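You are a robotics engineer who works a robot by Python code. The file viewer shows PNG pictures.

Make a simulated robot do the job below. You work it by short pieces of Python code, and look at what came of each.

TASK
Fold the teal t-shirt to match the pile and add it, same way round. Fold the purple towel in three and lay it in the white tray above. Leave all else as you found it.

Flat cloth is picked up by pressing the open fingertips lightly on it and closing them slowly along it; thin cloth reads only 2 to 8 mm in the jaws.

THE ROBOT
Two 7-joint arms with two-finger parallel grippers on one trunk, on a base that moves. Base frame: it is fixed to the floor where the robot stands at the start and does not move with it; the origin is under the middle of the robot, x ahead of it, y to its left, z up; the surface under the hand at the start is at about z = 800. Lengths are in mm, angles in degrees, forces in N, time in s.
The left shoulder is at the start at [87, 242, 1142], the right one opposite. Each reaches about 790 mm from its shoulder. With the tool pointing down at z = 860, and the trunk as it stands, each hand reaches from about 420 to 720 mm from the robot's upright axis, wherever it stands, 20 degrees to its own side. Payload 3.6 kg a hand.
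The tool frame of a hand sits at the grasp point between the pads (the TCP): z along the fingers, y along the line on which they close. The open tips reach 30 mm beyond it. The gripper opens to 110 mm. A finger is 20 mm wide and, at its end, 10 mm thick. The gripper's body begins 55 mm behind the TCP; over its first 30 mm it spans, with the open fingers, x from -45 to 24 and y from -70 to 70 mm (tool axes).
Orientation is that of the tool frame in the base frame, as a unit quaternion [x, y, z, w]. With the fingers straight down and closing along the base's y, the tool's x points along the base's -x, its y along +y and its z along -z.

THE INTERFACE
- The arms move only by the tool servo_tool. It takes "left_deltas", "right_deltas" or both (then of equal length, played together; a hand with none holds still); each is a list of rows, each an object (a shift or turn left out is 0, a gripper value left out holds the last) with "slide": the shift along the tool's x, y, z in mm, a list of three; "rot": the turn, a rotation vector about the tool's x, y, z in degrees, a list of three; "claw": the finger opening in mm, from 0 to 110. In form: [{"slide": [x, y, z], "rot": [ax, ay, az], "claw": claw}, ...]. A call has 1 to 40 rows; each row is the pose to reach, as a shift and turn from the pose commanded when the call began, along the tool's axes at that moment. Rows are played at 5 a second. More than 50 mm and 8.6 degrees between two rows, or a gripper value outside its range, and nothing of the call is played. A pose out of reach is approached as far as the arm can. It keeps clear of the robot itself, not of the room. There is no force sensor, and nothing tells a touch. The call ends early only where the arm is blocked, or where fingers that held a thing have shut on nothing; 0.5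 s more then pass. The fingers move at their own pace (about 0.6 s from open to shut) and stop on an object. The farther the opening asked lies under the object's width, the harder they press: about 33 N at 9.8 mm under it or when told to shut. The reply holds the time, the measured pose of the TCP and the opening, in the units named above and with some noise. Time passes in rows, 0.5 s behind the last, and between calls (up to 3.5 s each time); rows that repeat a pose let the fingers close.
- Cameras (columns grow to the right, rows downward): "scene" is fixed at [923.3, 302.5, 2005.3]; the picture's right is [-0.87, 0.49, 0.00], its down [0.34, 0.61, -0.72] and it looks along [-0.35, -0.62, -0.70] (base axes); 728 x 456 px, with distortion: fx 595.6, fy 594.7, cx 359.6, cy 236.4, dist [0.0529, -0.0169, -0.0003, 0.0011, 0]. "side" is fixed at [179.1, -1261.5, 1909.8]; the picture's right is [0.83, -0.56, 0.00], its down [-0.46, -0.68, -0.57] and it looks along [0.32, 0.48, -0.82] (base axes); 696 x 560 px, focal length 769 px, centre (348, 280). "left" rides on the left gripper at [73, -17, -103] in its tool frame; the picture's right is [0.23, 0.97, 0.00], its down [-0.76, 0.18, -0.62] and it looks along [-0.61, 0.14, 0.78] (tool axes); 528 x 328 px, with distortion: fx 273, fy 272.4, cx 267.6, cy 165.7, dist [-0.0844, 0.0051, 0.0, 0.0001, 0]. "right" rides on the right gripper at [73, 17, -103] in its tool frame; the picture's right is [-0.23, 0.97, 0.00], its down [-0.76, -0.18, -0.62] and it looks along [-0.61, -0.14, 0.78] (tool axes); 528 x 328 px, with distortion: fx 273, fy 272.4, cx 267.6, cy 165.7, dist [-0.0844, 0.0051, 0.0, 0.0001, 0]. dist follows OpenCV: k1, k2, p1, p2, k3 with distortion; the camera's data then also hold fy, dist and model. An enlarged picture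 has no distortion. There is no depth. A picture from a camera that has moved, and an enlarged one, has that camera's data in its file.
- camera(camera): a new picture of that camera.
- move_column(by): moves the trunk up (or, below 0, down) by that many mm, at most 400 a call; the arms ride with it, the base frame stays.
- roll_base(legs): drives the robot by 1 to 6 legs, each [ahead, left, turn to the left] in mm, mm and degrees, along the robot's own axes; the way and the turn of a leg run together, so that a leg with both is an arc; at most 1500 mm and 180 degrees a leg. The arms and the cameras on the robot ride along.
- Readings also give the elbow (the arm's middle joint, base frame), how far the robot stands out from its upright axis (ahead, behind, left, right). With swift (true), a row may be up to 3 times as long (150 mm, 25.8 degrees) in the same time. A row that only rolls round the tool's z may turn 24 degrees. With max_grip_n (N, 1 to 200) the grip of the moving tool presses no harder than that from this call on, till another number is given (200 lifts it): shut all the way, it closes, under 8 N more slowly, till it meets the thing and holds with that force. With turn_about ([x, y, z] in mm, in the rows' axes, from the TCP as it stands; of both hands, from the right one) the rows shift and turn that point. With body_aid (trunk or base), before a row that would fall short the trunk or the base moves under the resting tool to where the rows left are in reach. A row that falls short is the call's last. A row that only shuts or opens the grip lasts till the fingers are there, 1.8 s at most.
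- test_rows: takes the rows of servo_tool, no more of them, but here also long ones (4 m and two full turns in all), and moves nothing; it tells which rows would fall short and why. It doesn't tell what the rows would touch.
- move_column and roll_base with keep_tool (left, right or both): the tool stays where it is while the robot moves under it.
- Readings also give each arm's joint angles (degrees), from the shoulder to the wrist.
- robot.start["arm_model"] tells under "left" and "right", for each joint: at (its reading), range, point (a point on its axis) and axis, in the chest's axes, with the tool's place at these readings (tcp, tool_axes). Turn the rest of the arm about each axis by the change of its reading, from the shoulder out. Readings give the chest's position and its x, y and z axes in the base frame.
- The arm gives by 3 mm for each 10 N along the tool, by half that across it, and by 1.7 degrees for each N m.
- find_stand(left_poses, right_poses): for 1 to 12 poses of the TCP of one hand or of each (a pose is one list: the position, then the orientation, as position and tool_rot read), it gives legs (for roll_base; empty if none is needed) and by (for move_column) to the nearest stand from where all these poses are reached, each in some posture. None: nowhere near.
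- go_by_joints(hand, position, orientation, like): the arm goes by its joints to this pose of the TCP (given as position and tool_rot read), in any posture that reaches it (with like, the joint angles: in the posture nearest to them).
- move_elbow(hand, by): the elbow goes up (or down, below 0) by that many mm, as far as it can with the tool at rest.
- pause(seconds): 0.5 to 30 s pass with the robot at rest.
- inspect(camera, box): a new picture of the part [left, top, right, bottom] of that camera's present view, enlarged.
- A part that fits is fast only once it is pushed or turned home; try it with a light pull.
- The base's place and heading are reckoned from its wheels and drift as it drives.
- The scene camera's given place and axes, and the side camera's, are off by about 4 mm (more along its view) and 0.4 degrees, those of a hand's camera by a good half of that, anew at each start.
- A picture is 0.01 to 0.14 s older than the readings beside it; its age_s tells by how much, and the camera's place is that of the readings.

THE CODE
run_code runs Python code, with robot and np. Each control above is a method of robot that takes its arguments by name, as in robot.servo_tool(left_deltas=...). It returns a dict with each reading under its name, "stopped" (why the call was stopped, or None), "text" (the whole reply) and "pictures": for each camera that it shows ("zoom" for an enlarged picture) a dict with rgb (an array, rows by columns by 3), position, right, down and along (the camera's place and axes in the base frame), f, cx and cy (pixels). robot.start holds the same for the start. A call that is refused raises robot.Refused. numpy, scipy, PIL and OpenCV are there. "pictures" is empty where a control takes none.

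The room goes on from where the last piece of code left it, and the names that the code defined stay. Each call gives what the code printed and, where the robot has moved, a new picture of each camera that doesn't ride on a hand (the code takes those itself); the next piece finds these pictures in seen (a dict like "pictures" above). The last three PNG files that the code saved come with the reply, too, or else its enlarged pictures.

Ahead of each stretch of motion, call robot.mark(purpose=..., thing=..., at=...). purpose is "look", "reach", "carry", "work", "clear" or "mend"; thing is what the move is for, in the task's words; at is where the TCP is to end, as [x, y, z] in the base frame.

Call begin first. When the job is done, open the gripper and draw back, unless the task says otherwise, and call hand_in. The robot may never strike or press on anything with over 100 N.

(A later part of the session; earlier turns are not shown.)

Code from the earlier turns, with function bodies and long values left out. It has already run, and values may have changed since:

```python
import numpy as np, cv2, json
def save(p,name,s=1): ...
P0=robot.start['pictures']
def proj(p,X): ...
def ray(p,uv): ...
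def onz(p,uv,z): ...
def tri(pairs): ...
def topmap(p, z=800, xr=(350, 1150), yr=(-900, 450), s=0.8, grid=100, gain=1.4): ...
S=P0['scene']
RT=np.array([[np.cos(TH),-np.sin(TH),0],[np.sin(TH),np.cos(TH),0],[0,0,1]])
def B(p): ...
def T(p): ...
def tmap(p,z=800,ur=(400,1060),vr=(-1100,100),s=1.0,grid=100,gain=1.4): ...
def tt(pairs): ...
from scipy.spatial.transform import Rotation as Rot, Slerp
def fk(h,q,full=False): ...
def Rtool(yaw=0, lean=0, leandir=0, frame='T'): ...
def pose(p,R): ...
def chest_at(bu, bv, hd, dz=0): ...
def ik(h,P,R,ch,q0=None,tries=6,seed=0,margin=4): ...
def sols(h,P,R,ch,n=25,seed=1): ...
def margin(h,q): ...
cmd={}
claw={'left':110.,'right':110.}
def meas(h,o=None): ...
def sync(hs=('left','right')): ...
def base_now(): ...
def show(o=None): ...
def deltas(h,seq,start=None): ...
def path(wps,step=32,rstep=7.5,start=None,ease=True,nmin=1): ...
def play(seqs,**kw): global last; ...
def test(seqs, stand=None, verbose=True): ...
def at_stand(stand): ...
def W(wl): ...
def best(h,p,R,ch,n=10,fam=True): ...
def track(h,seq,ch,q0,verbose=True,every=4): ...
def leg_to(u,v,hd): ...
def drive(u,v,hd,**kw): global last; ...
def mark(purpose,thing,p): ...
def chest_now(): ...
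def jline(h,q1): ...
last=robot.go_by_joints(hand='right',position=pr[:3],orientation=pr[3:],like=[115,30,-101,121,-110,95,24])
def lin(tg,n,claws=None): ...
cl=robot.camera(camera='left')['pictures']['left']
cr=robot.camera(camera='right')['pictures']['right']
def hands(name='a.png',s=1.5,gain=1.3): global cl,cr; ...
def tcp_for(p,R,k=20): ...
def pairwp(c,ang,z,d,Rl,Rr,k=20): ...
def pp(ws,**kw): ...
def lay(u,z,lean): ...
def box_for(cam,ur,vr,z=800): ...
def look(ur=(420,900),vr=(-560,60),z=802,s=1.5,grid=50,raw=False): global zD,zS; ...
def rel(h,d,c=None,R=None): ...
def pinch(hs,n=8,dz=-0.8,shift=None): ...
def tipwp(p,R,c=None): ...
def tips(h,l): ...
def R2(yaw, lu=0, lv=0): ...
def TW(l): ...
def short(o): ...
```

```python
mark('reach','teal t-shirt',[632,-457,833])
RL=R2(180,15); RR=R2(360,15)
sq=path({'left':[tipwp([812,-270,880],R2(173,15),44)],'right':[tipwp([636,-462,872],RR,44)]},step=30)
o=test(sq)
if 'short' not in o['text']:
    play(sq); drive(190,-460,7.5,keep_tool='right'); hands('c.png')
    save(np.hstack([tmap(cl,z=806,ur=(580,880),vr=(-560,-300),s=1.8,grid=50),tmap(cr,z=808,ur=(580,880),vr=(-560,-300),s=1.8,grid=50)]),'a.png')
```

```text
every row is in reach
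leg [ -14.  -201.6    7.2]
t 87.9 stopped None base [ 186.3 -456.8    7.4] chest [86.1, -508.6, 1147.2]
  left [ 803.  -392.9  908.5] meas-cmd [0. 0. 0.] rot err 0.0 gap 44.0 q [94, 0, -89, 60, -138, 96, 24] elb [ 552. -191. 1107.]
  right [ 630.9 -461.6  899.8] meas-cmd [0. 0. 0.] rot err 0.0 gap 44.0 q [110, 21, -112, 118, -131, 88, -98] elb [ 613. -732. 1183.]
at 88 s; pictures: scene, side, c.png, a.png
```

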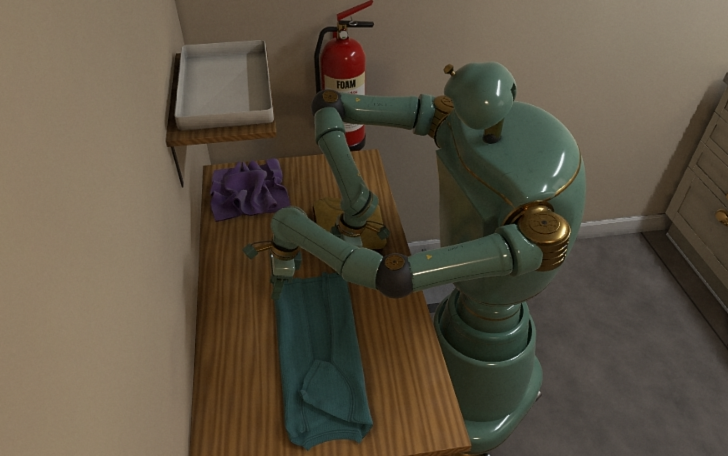

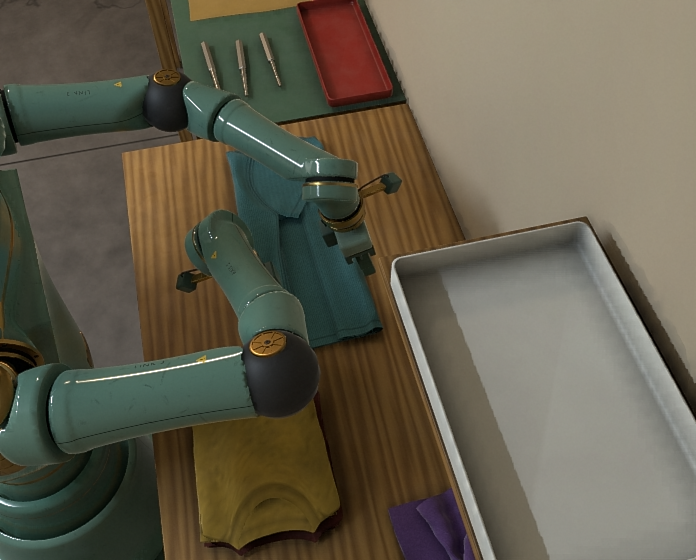

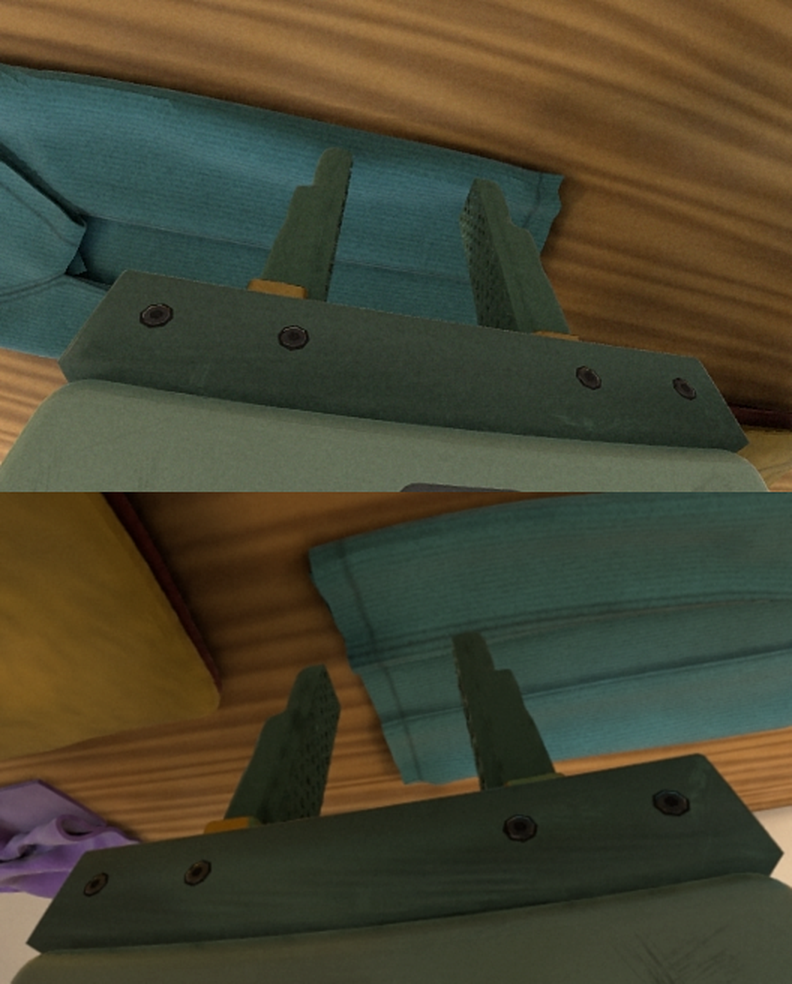

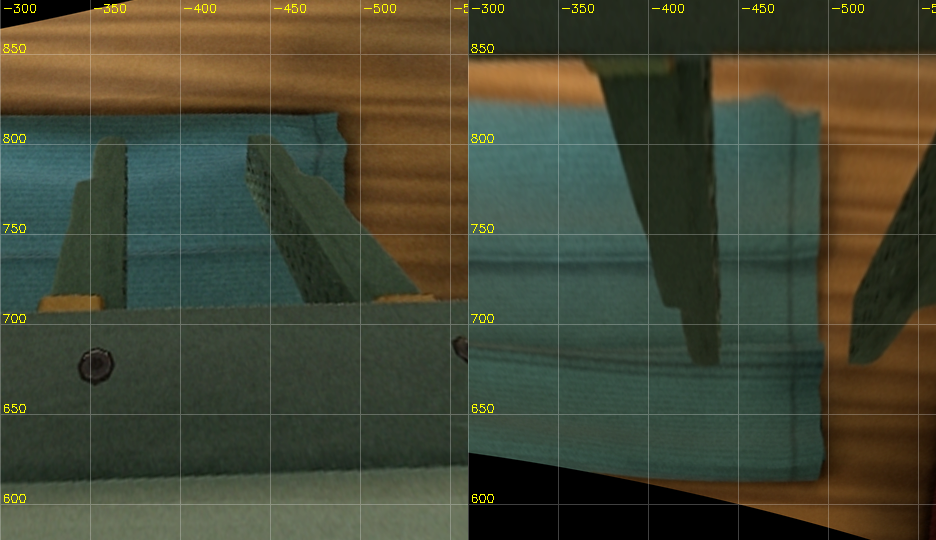

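```python
def descend(tg,via=None,step=28,pre=12):
    # tg: {hand:(tip point, R, claw)}
    wps={h:((via[h] if via and h in via else [])+[tipwp(np.array(p,float)+[0,0,pre+22],R,c),tipwp(np.array(p,float)+[0,0,pre],R,c)]) for h,(p,R,c) in tg.items()}
    sq=path(wps,step=step)
    sq={h:sq[h]+[(sq[h][-1][0]+[0,0,-pre*f],sq[h][-1][1],None) for f in (.45,.8,1)] for h in sq}
    o=test(sq,verbose=False); print(short(o))
    if 'short' not in o['text']: play(sq); show()
descend({'left':([802,-459,799],RL,44),'right':([640,-465,804],RR,44)}); hands()
```

```text
OK
t 89.9 stopped None base [ 186.3 -456.8    7.4] chest [84.6, -508.4, 1147.7]
  left [ 793.9 -459.1  831.6] meas-cmd [-0.4 -0.1  3.6] rot err 0.6 gap 44.0 q [85, -12, -90, 45, -140, 85, 28] elb [ 539. -261. 1063.]
  right [ 632.  -464.9  835.8] meas-cmd [-0.2  0.1  2.8] rot err 0.3 gap 44.0 q [103, 20, -117, 114, -139, 83, -94] elb [ 617. -724. 1143.]
at 90 s; pictures: scene, side, a.png
```

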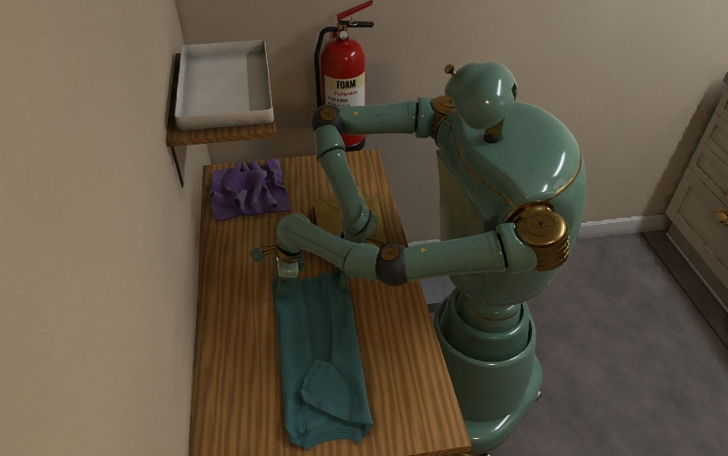

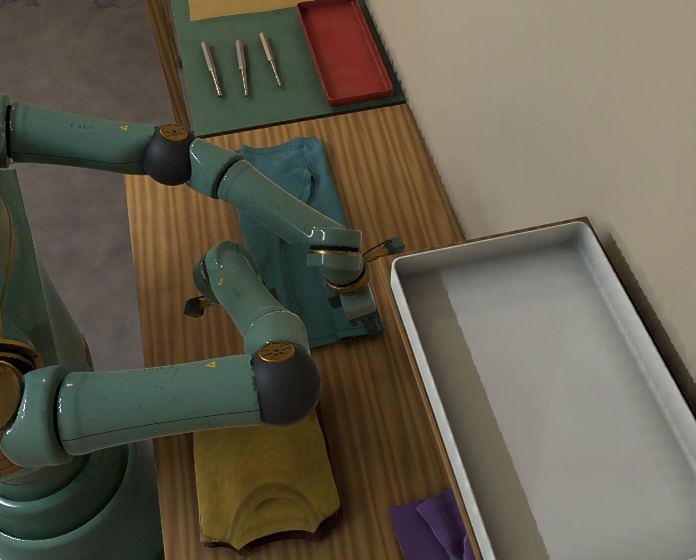

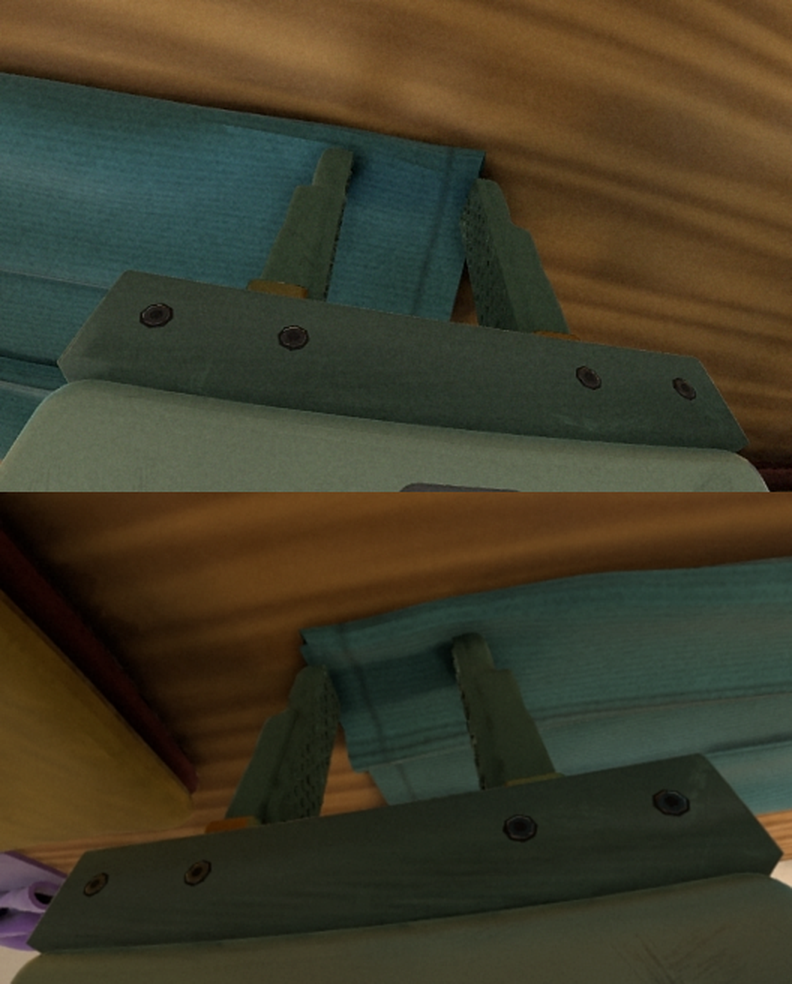

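```python
def pinch(hs,n=5,dz=-0.8,shift=None,end=15):
    sq={}
    for h in hs:
        cs=list(np.linspace(claw[h],end,n+1)[1:])+[0,0,0]
        d=np.array([0,0,dz],float)+(B(shift[h]) if shift and h in shift else 0)
        sq[h]=[(cmd[h][0]+d*min(1,(i+1)/(n+1)),cmd[h][1],float(c)) for i,c in enumerate(cs)]
    play(sq)
pinch(['left','right'],5); show(); hands('c.png'); look()
```

```text
t 97.5 stopped None base [ 186.3 -456.8    7.4] chest [84.7, -508.2, 1147.5]
  left [ 793.9 -459.   831.3] meas-cmd [-0.4  0.   4.1] rot err 0.2 gap 6.8 q [85, -12, -90, 44, -140, 86, 28] elb [ 538. -262. 1063.]
  right [ 631.9 -464.8  835.7] meas-cmd [-0.4  0.2  3.5] rot err 0.3 gap 7.0 q [103, 20, -117, 114, -139, 83, -94] elb [ 617. -725. 1142.]
at 98 s; pictures: scene, side, c.png, a.png, b.png
```

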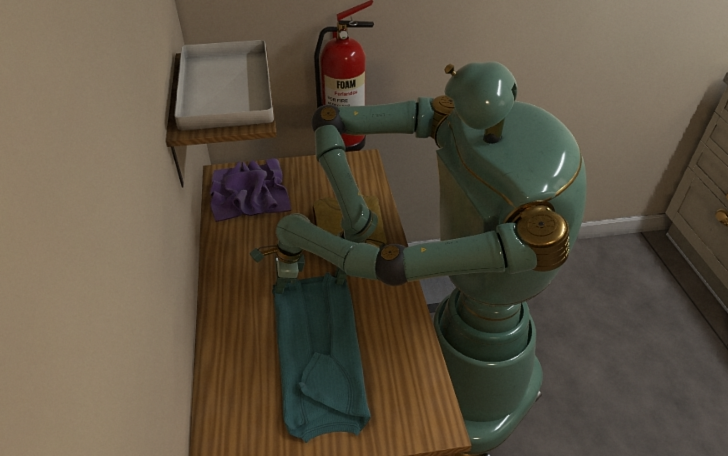

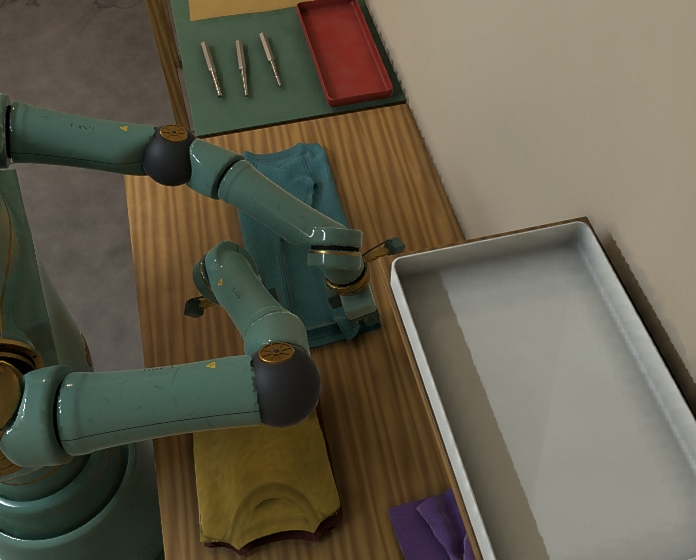

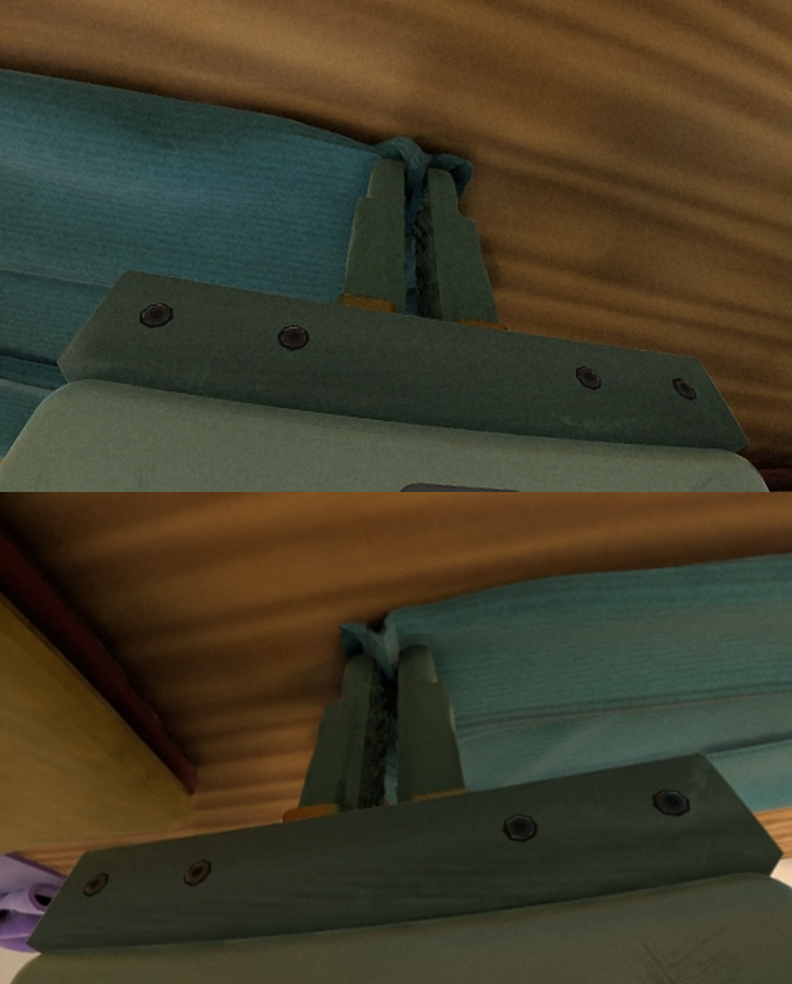

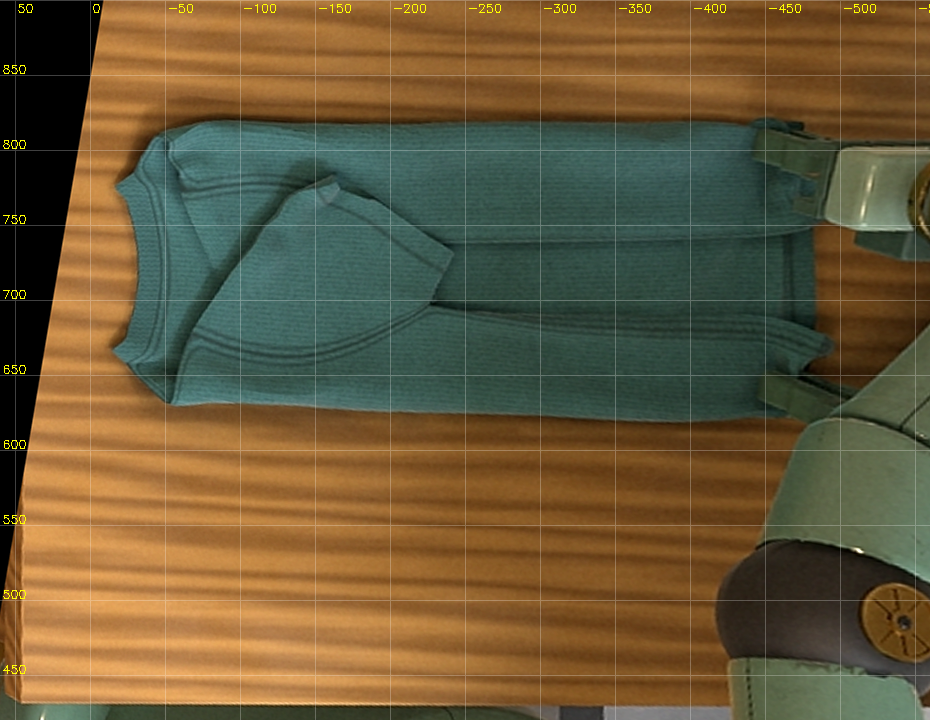

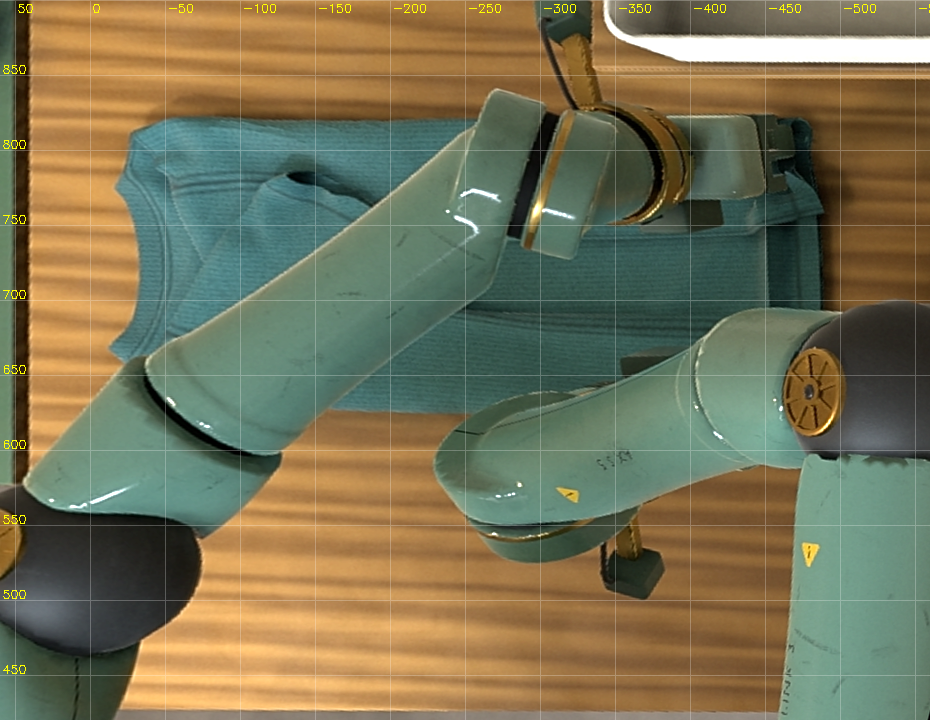

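```python
mark('work','teal t-shirt',[794,-88,850])
sq=path({'left':[tipwp([802,-452,835],R2(180,15,-2)),tipwp([802,-428,885],R2(180,15,-6)),tipwp([802,-395,912],R2(180,15,-10))],
         'right':[tipwp([640,-458,839],R2(360,15,-2)),tipwp([640,-434,889],R2(360,15,-6)),tipwp([640,-401,916],R2(360,15,-10))]},step=22)
o=test(sq)
if 'short' not in o['text']:
    play(sq); show()
    if min(last['left_finger_gap'],last['right_finger_gap'])>4:
        bu,bv,hd=base_now(); drive(bu,bv+243,hd); hands('c.png'); look()
```

```text
every row is in reach
t 99.8 stopped None base [ 186.3 -456.8    7.4] chest [85.7, -508.8, 1147.3]
  left [ 794.4 -390.8  940.9] meas-cmd [ 0.1 -0.8  0.4] rot err 0.2 gap 6.5 q [94, 8, -82, 69, -133, 92, 27] elb [ 547. -149. 1108.]
  right [ 631.9 -396.4  944.8] meas-cmd [-0.4 -0.4  0.3] rot err 0.3 gap 6.5 q [117, 4, -110, 102, -120, 98, -107] elb [ 605. -637. 1223.]
leg [ 31.3 241.    0. ]
t 102.0 stopped None base [ 187.1 -220.     7.3] chest [166.3, -283.8, 1147.2]
  left [ 793.2 -153.4  940.8] meas-cmd [0. 0. 0.] rot err 0.0 gap 6.5 q [93, 8, -82, 70, -132, 92, 27] elb [ 546.   90. 1108.]
  right [ 631.4 -158.6  944.7] meas-cmd [0. 0. 0.] rot err 0.0 gap 6.5 q [117, 4, -110, 102, -120, 98, -107] elb [ 603. -400. 1223.]
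at 102 s; pictures: scene, side, c.png, a.png, b.png
```

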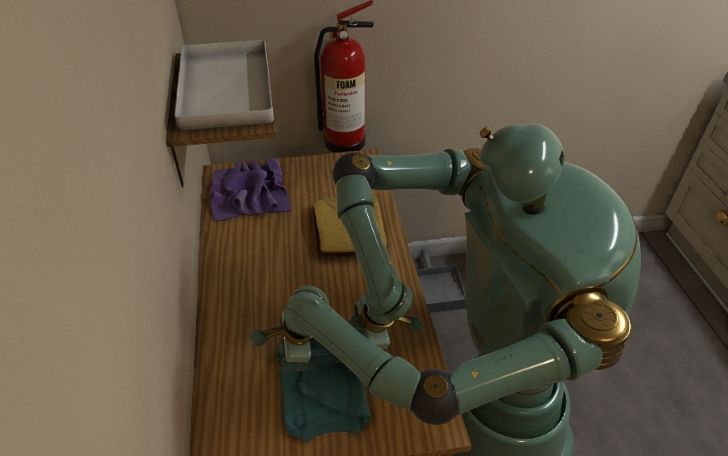

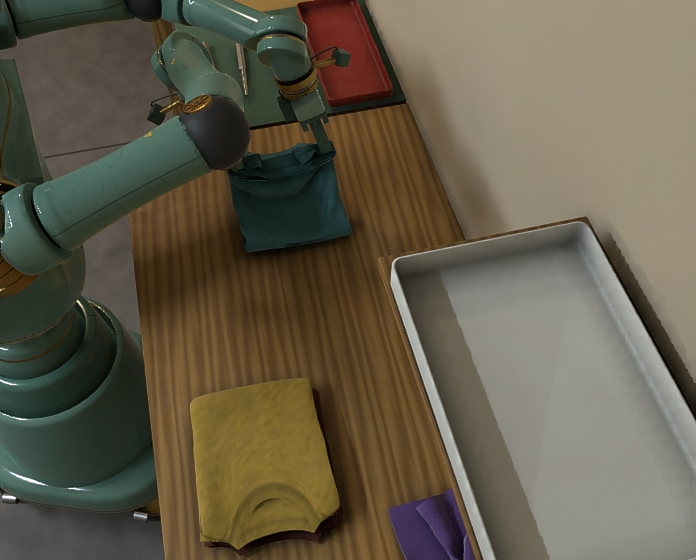

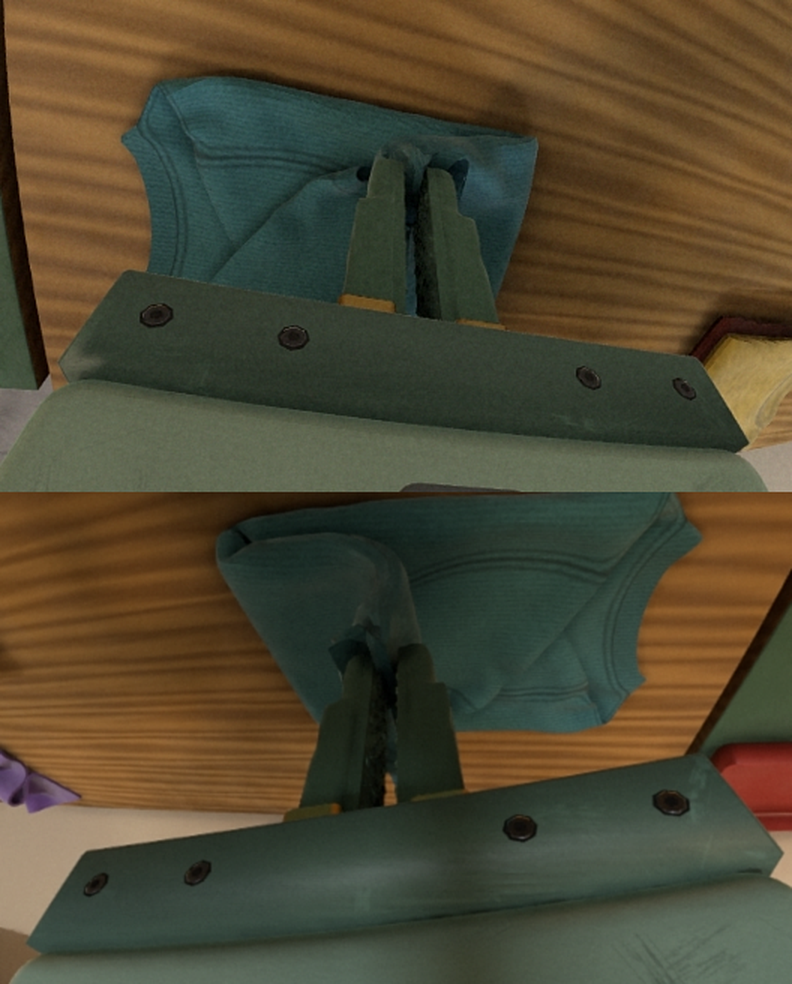

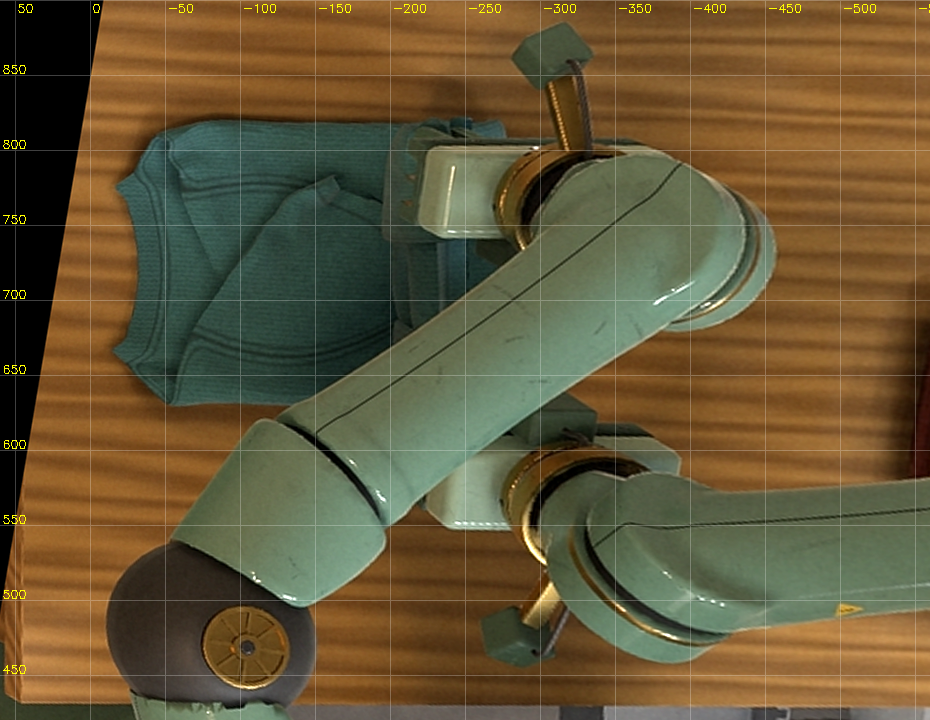

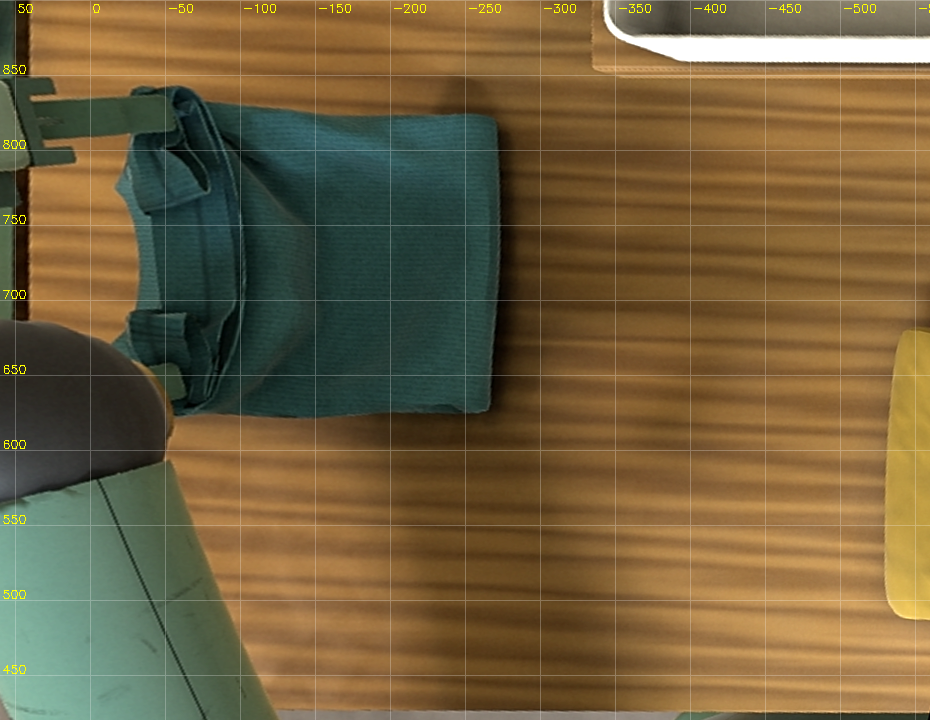

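```python
sq=path({'left':[tipwp([801,-120,872],R2(180,15,-20)),tipwp([801,-93,823],R2(180,15,-30))],
         'right':[tipwp([642,-128,876],R2(360,15,-18)),tipwp([643,-101,827],R2(360,15,-25))]},step=20)
o=test(sq)
if 'short' not in o['text']: play(sq); show(); hands('c.png'); look(ur=(550,900),vr=(-330,50),z=812,s=2)
```

```text
every row is in reach
t 104.4 stopped None base [ 187.1 -220.1    7.3] chest [165.9, -283.2, 1148.3]
  left [792.7 -78.  848.1] meas-cmd [-0.6  0.5  0. ] rot err 0.3 gap 6.5 q [74, 23, -70, 72, -120, 71, 16] elb [ 496.  164. 1019.]
  right [634.9 -88.7 853.4] meas-cmd [-0.3  0.1  0.1] rot err 0.2 gap 6.5 q [103, -21, -119, 67, -124, 108, -123] elb [ 564. -273. 1142.]
at 104 s; pictures: scene, side, c.png, a.png, b.png
```

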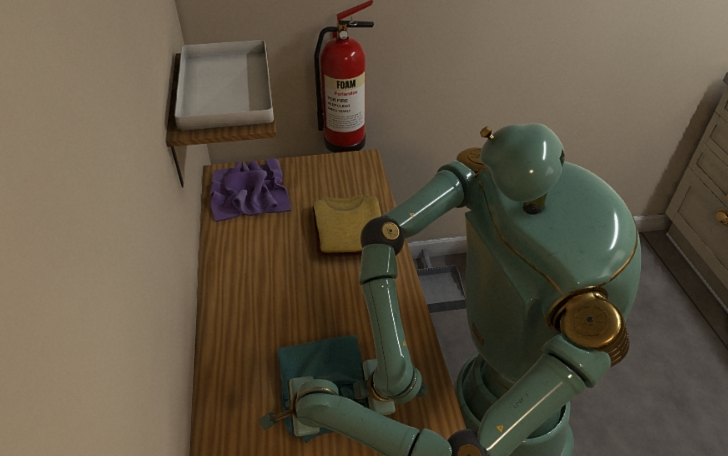

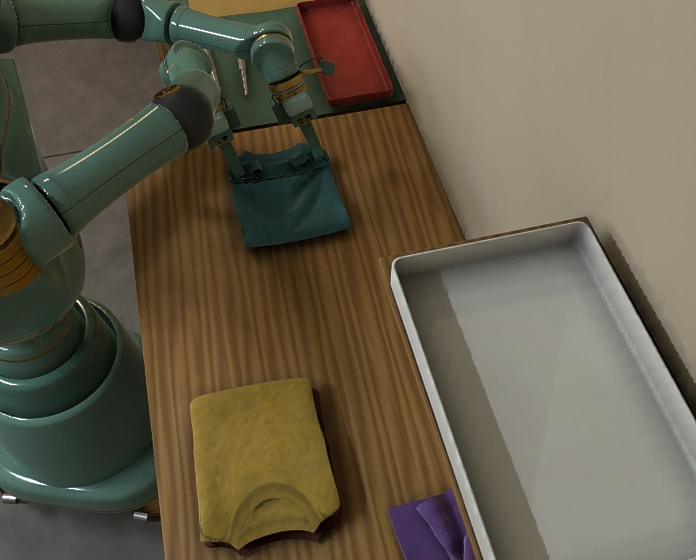

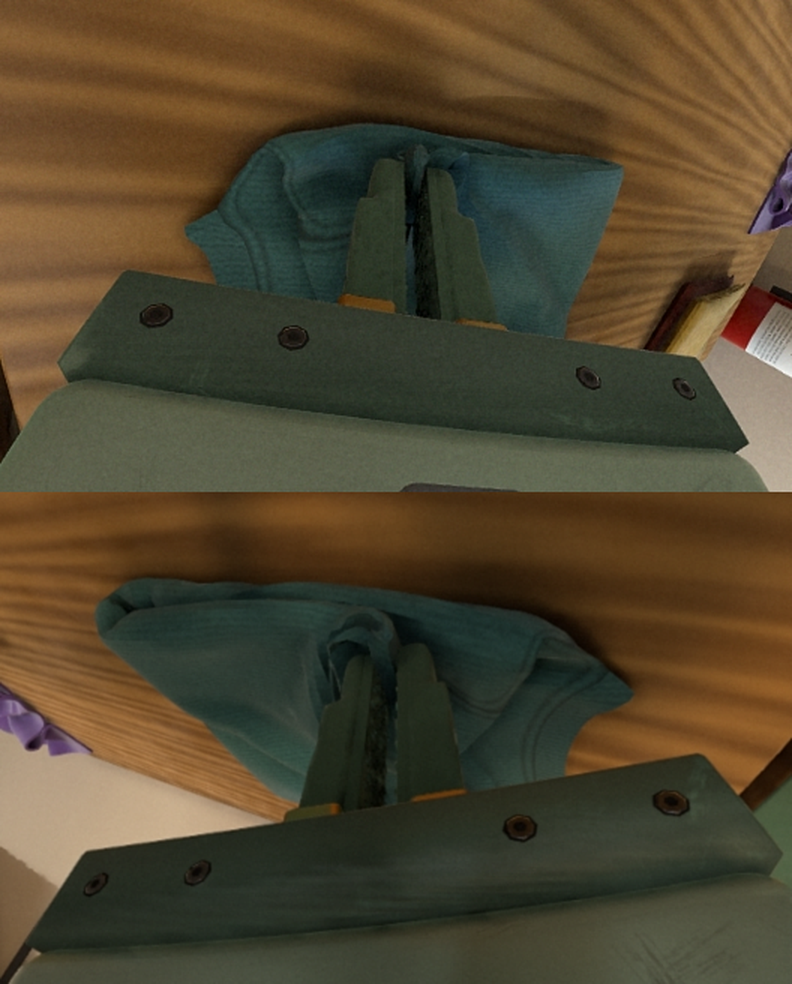

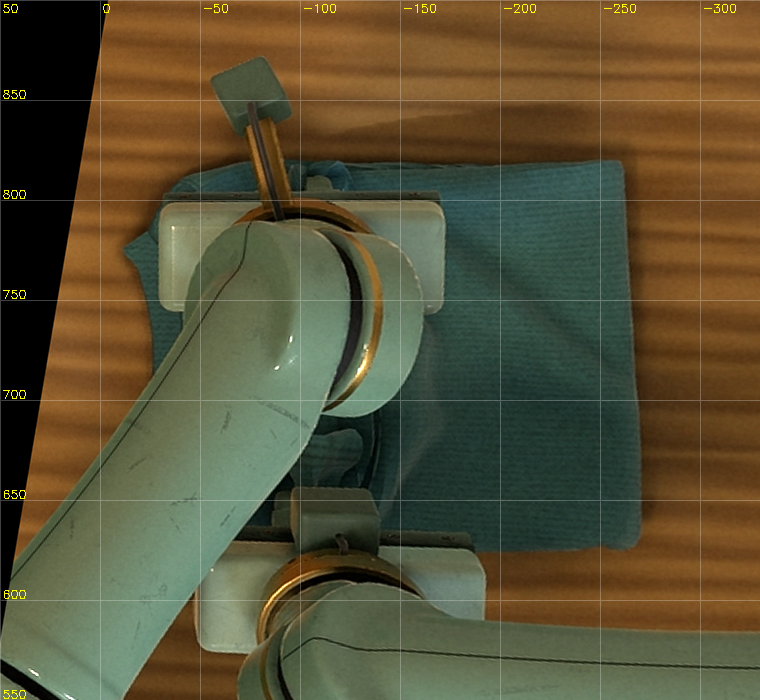

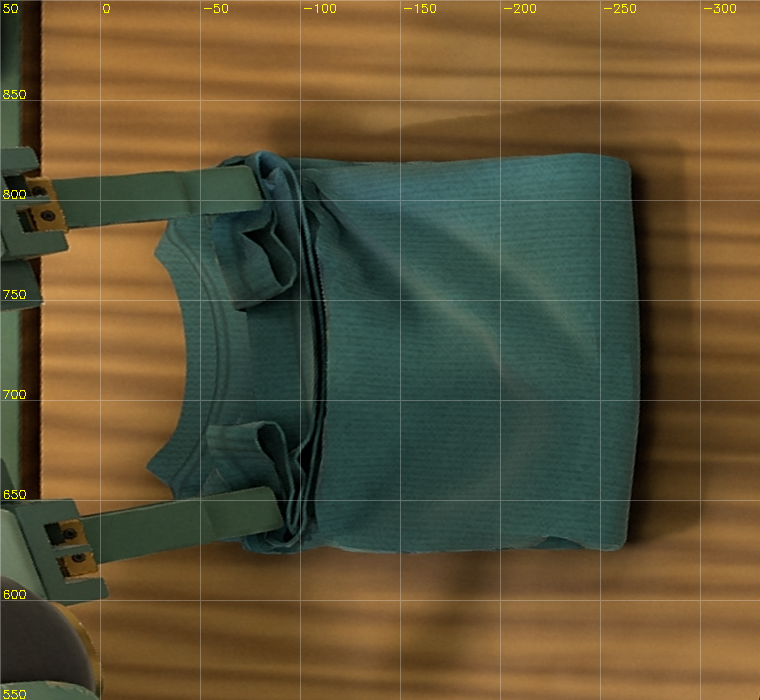

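```python
mark('clear','teal t-shirt',[794,-60,920])
prof=[(0,0,1.0,16),(0,3,.92,28),(2,4,.68,36),(12,3,.42,None),(28,2,.2,None),(46,1,.05,None),(64,2,0,None),(78,10,0,None),(84,30,0,None),(78,56,0,None),(58,78,0,None)]
sq={'left':tips('left',[([801,-93+dv,823+dz],R2(180,15,-30*k),c) for dv,dz,k,c in prof]),
    'right':tips('right',[([643,-101+dv,827+dz],R2(360,15,-25*k),c) for dv,dz,k,c in prof])}
o=test(sq)
if 'short' not in o['text']: play(sq); show(); hands('c.png'); look(ur=(550,900),vr=(-330,50),z=812,s=2)
```

```text
every row is in reach
t 107.3 stopped None base [ 187.1 -220.1    7.3] chest [166.6, -283.4, 1146.6]
  left [793.2 -34.3 930.9] meas-cmd [-0.1  0.7  0.9] rot err 0.3 gap 36.5 q [96, 22, -87, 77, -134, 95, 20] elb [ 526.  159. 1118.]
  right [635.  -42.2 934. ] meas-cmd [-0.2  0.8  0. ] rot err 0.2 gap 35.5 q [107, -10, -102, 82, -126, 97, -110] elb [ 593. -327. 1171.]
at 107 s; pictures: scene, side, c.png, a.png, b.png
```

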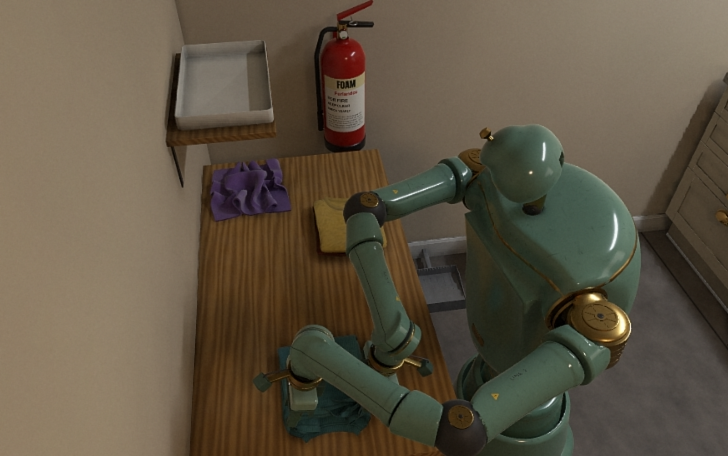

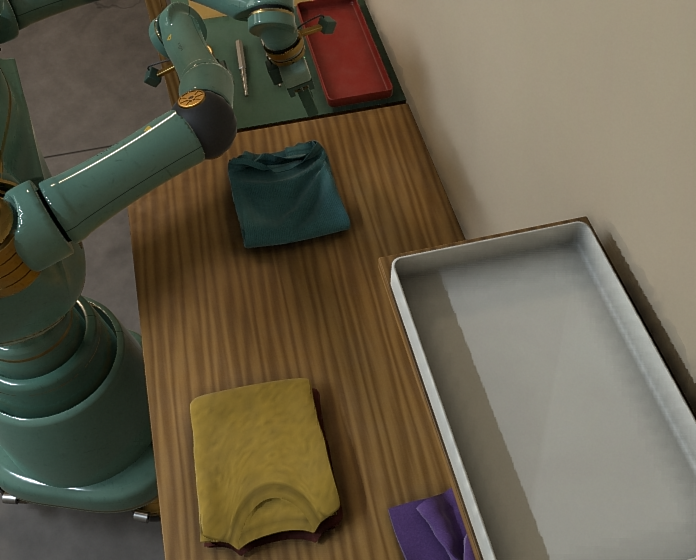

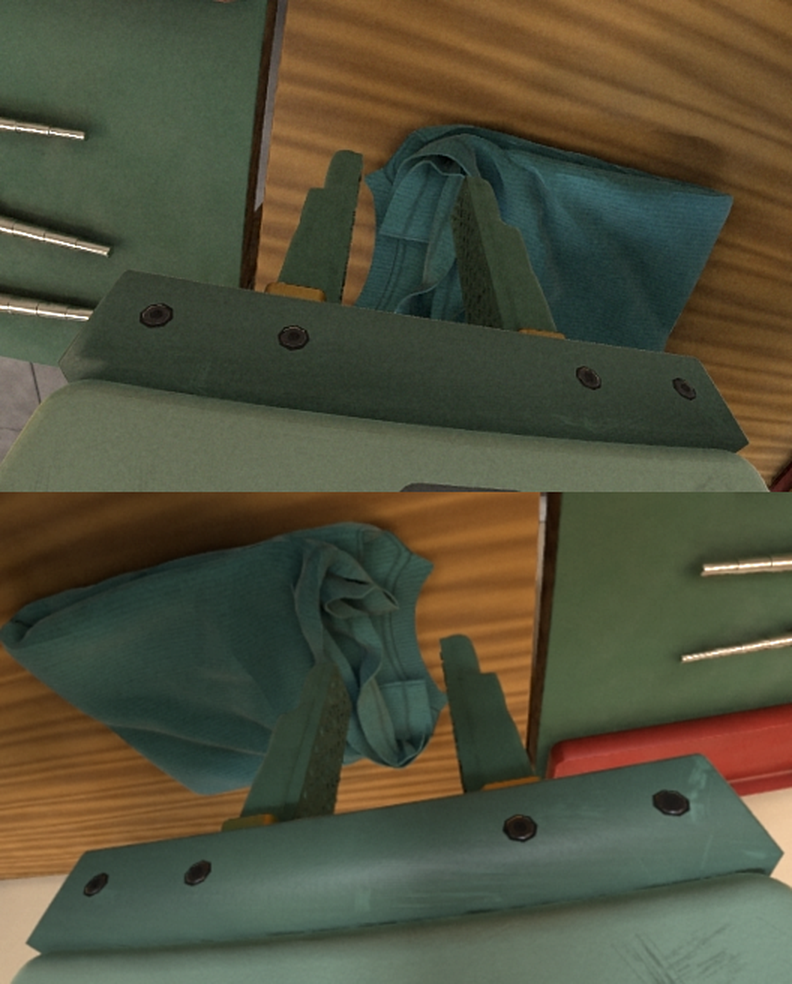

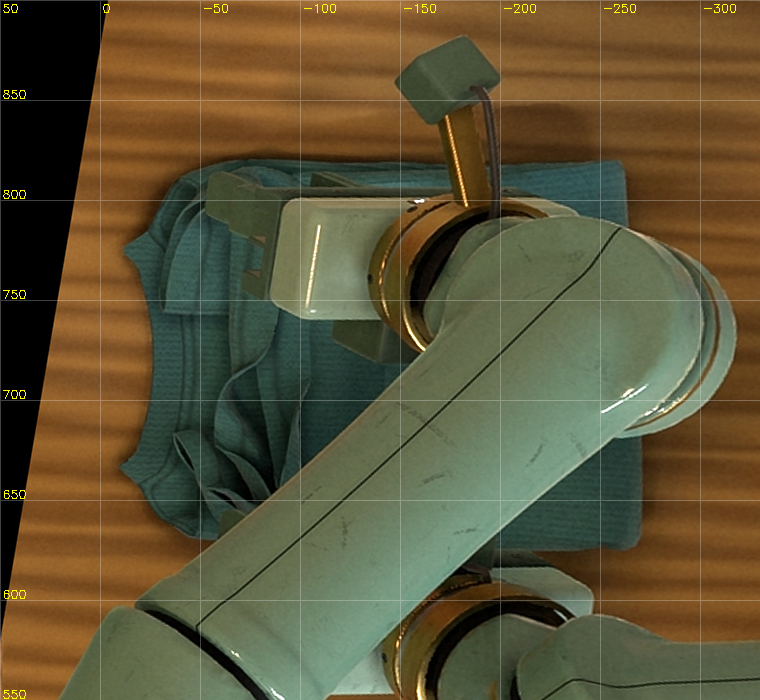

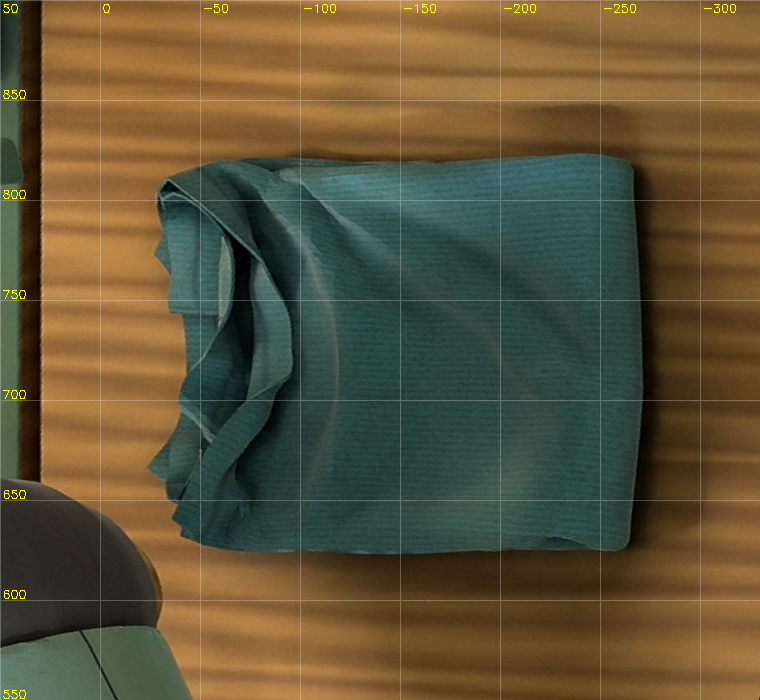

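```python
z8=robot.inspect(camera='side',box=[215,125,345,215])['pictures']['zoom']; save(np.clip(z8['rgb']*2.0,0,255).astype(np.uint8),'a.png',1.3)
z9=robot.inspect(camera='right',box=[130,0,330,200])['pictures']['zoom']; save(np.clip(z9['rgb']*2.0,0,255).astype(np.uint8),'b.png',1.5)
z10=robot.inspect(camera='scene',box=[270,380,380,445])['pictures']['zoom']; save(np.clip(z10['rgb']*2.2,0,255).astype(np.uint8),'c.png',1.3)
```

```text
at 107 s; pictures: a.png, b.png, c.png
```

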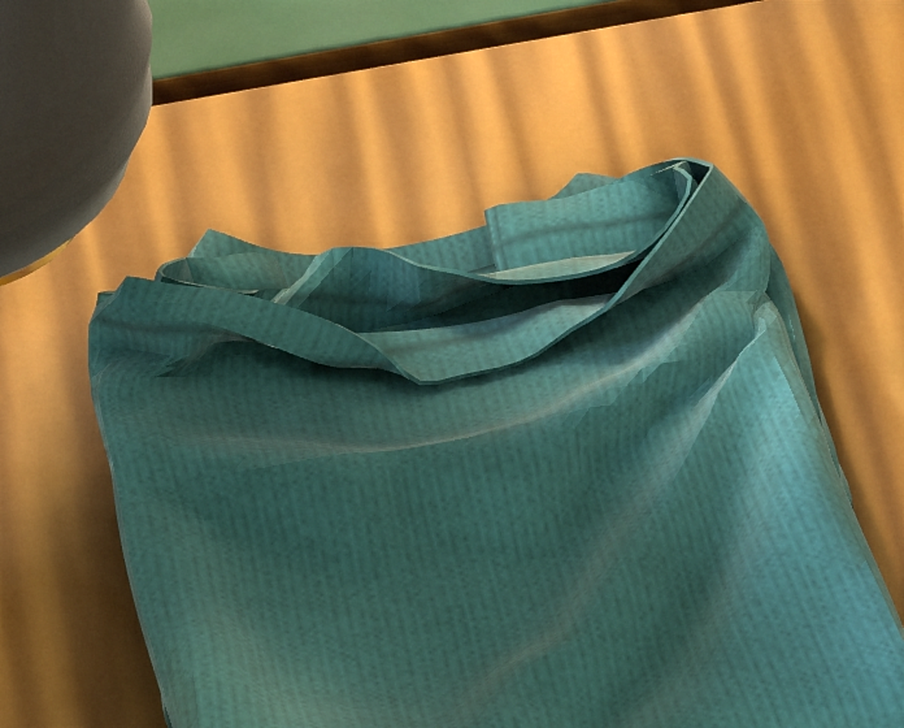

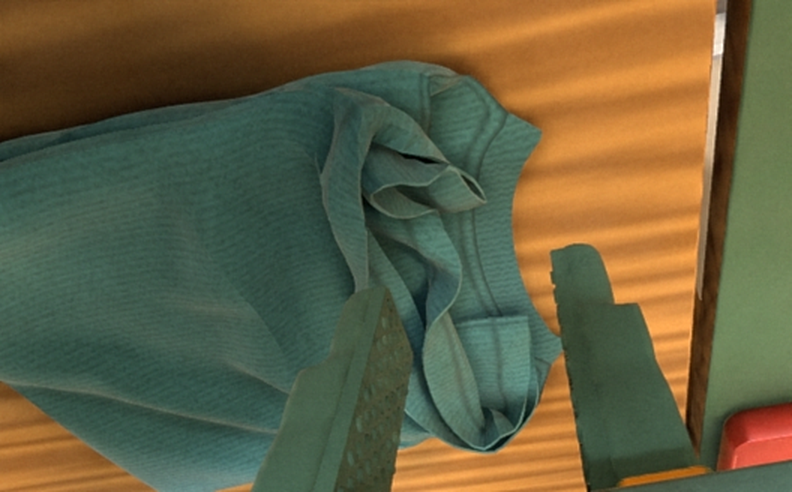

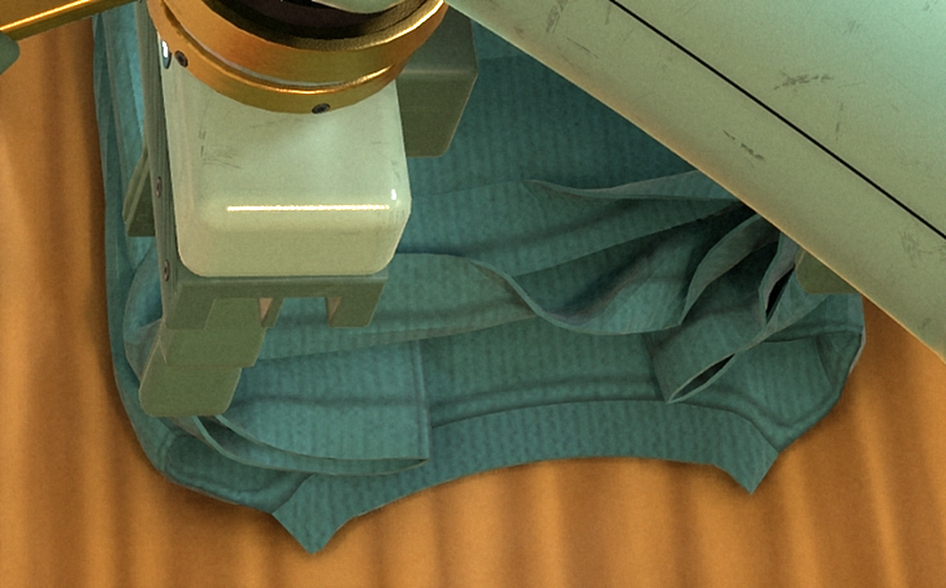

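```python
mark('work','teal t-shirt',[715,-20,845])
Rs=R2(180,8,0)
sq=path({'left':[tipwp([780,-95,885],R2(180,12),25),tipwp([730,-135,850],Rs,14),tipwp([720,-122,821],Rs,14),tipwp([720,-80,815],Rs,14),tipwp([720,-35,810],Rs,14),tipwp([720,-12,812],Rs,14),tipwp([735,-10,850],Rs,14),tipwp([775,-70,885],R2(180,13),30)],
         'right':[tipwp([630,-200,905],RR,36),tipwp([610,-300,900],RR,44),tipwp([610,-310,900],RR,44),tipwp([610,-310,900],RR,44),tipwp([610,-310,900],RR,44),tipwp([610,-310,900],RR,44),tipwp([610,-310,900],RR,44),tipwp([610,-310,900],RR,44)]},step=24)
o=test(sq); print(len(sq['left']))
if 'short' not in o['text']:
    play(sq); show(); hands('c.png')
    z8=robot.inspect(camera='side',box=[205,125,365,260])['pictures']['zoom']; save(np.clip(z8['rgb']*2.0,0,255).astype(np.uint8),'a.png',1.3)
    z10=robot.inspect(camera='scene',box=[260,330,390,445])['pictures']['zoom']; save(np.clip(z10['rgb']*2.2,0,255).astype(np.uint8),'b.png',1.3)
```

```text
every row is in reach
24
t 112.7 stopped None base [ 187.2 -220.1    7.3] chest [166.3, -283.7, 1147.1]
  left [768.  -70.7 914.7] meas-cmd [-0.3 -0.7  0.5] rot err 0.2 gap 30.5 q [94, 19, -88, 80, -136, 97, 25] elb [ 532.  144. 1110.]
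  right [ 601.6 -309.6  928.6] meas-cmd [-0.7  0.4 -0.4] rot err 0.3 gap 43.5 q [113, 39, -110, 135, -135, 94, -103] elb [ 579. -589. 1188.]
at 113 s; pictures: scene, side, c.png, a.png, b.png
```

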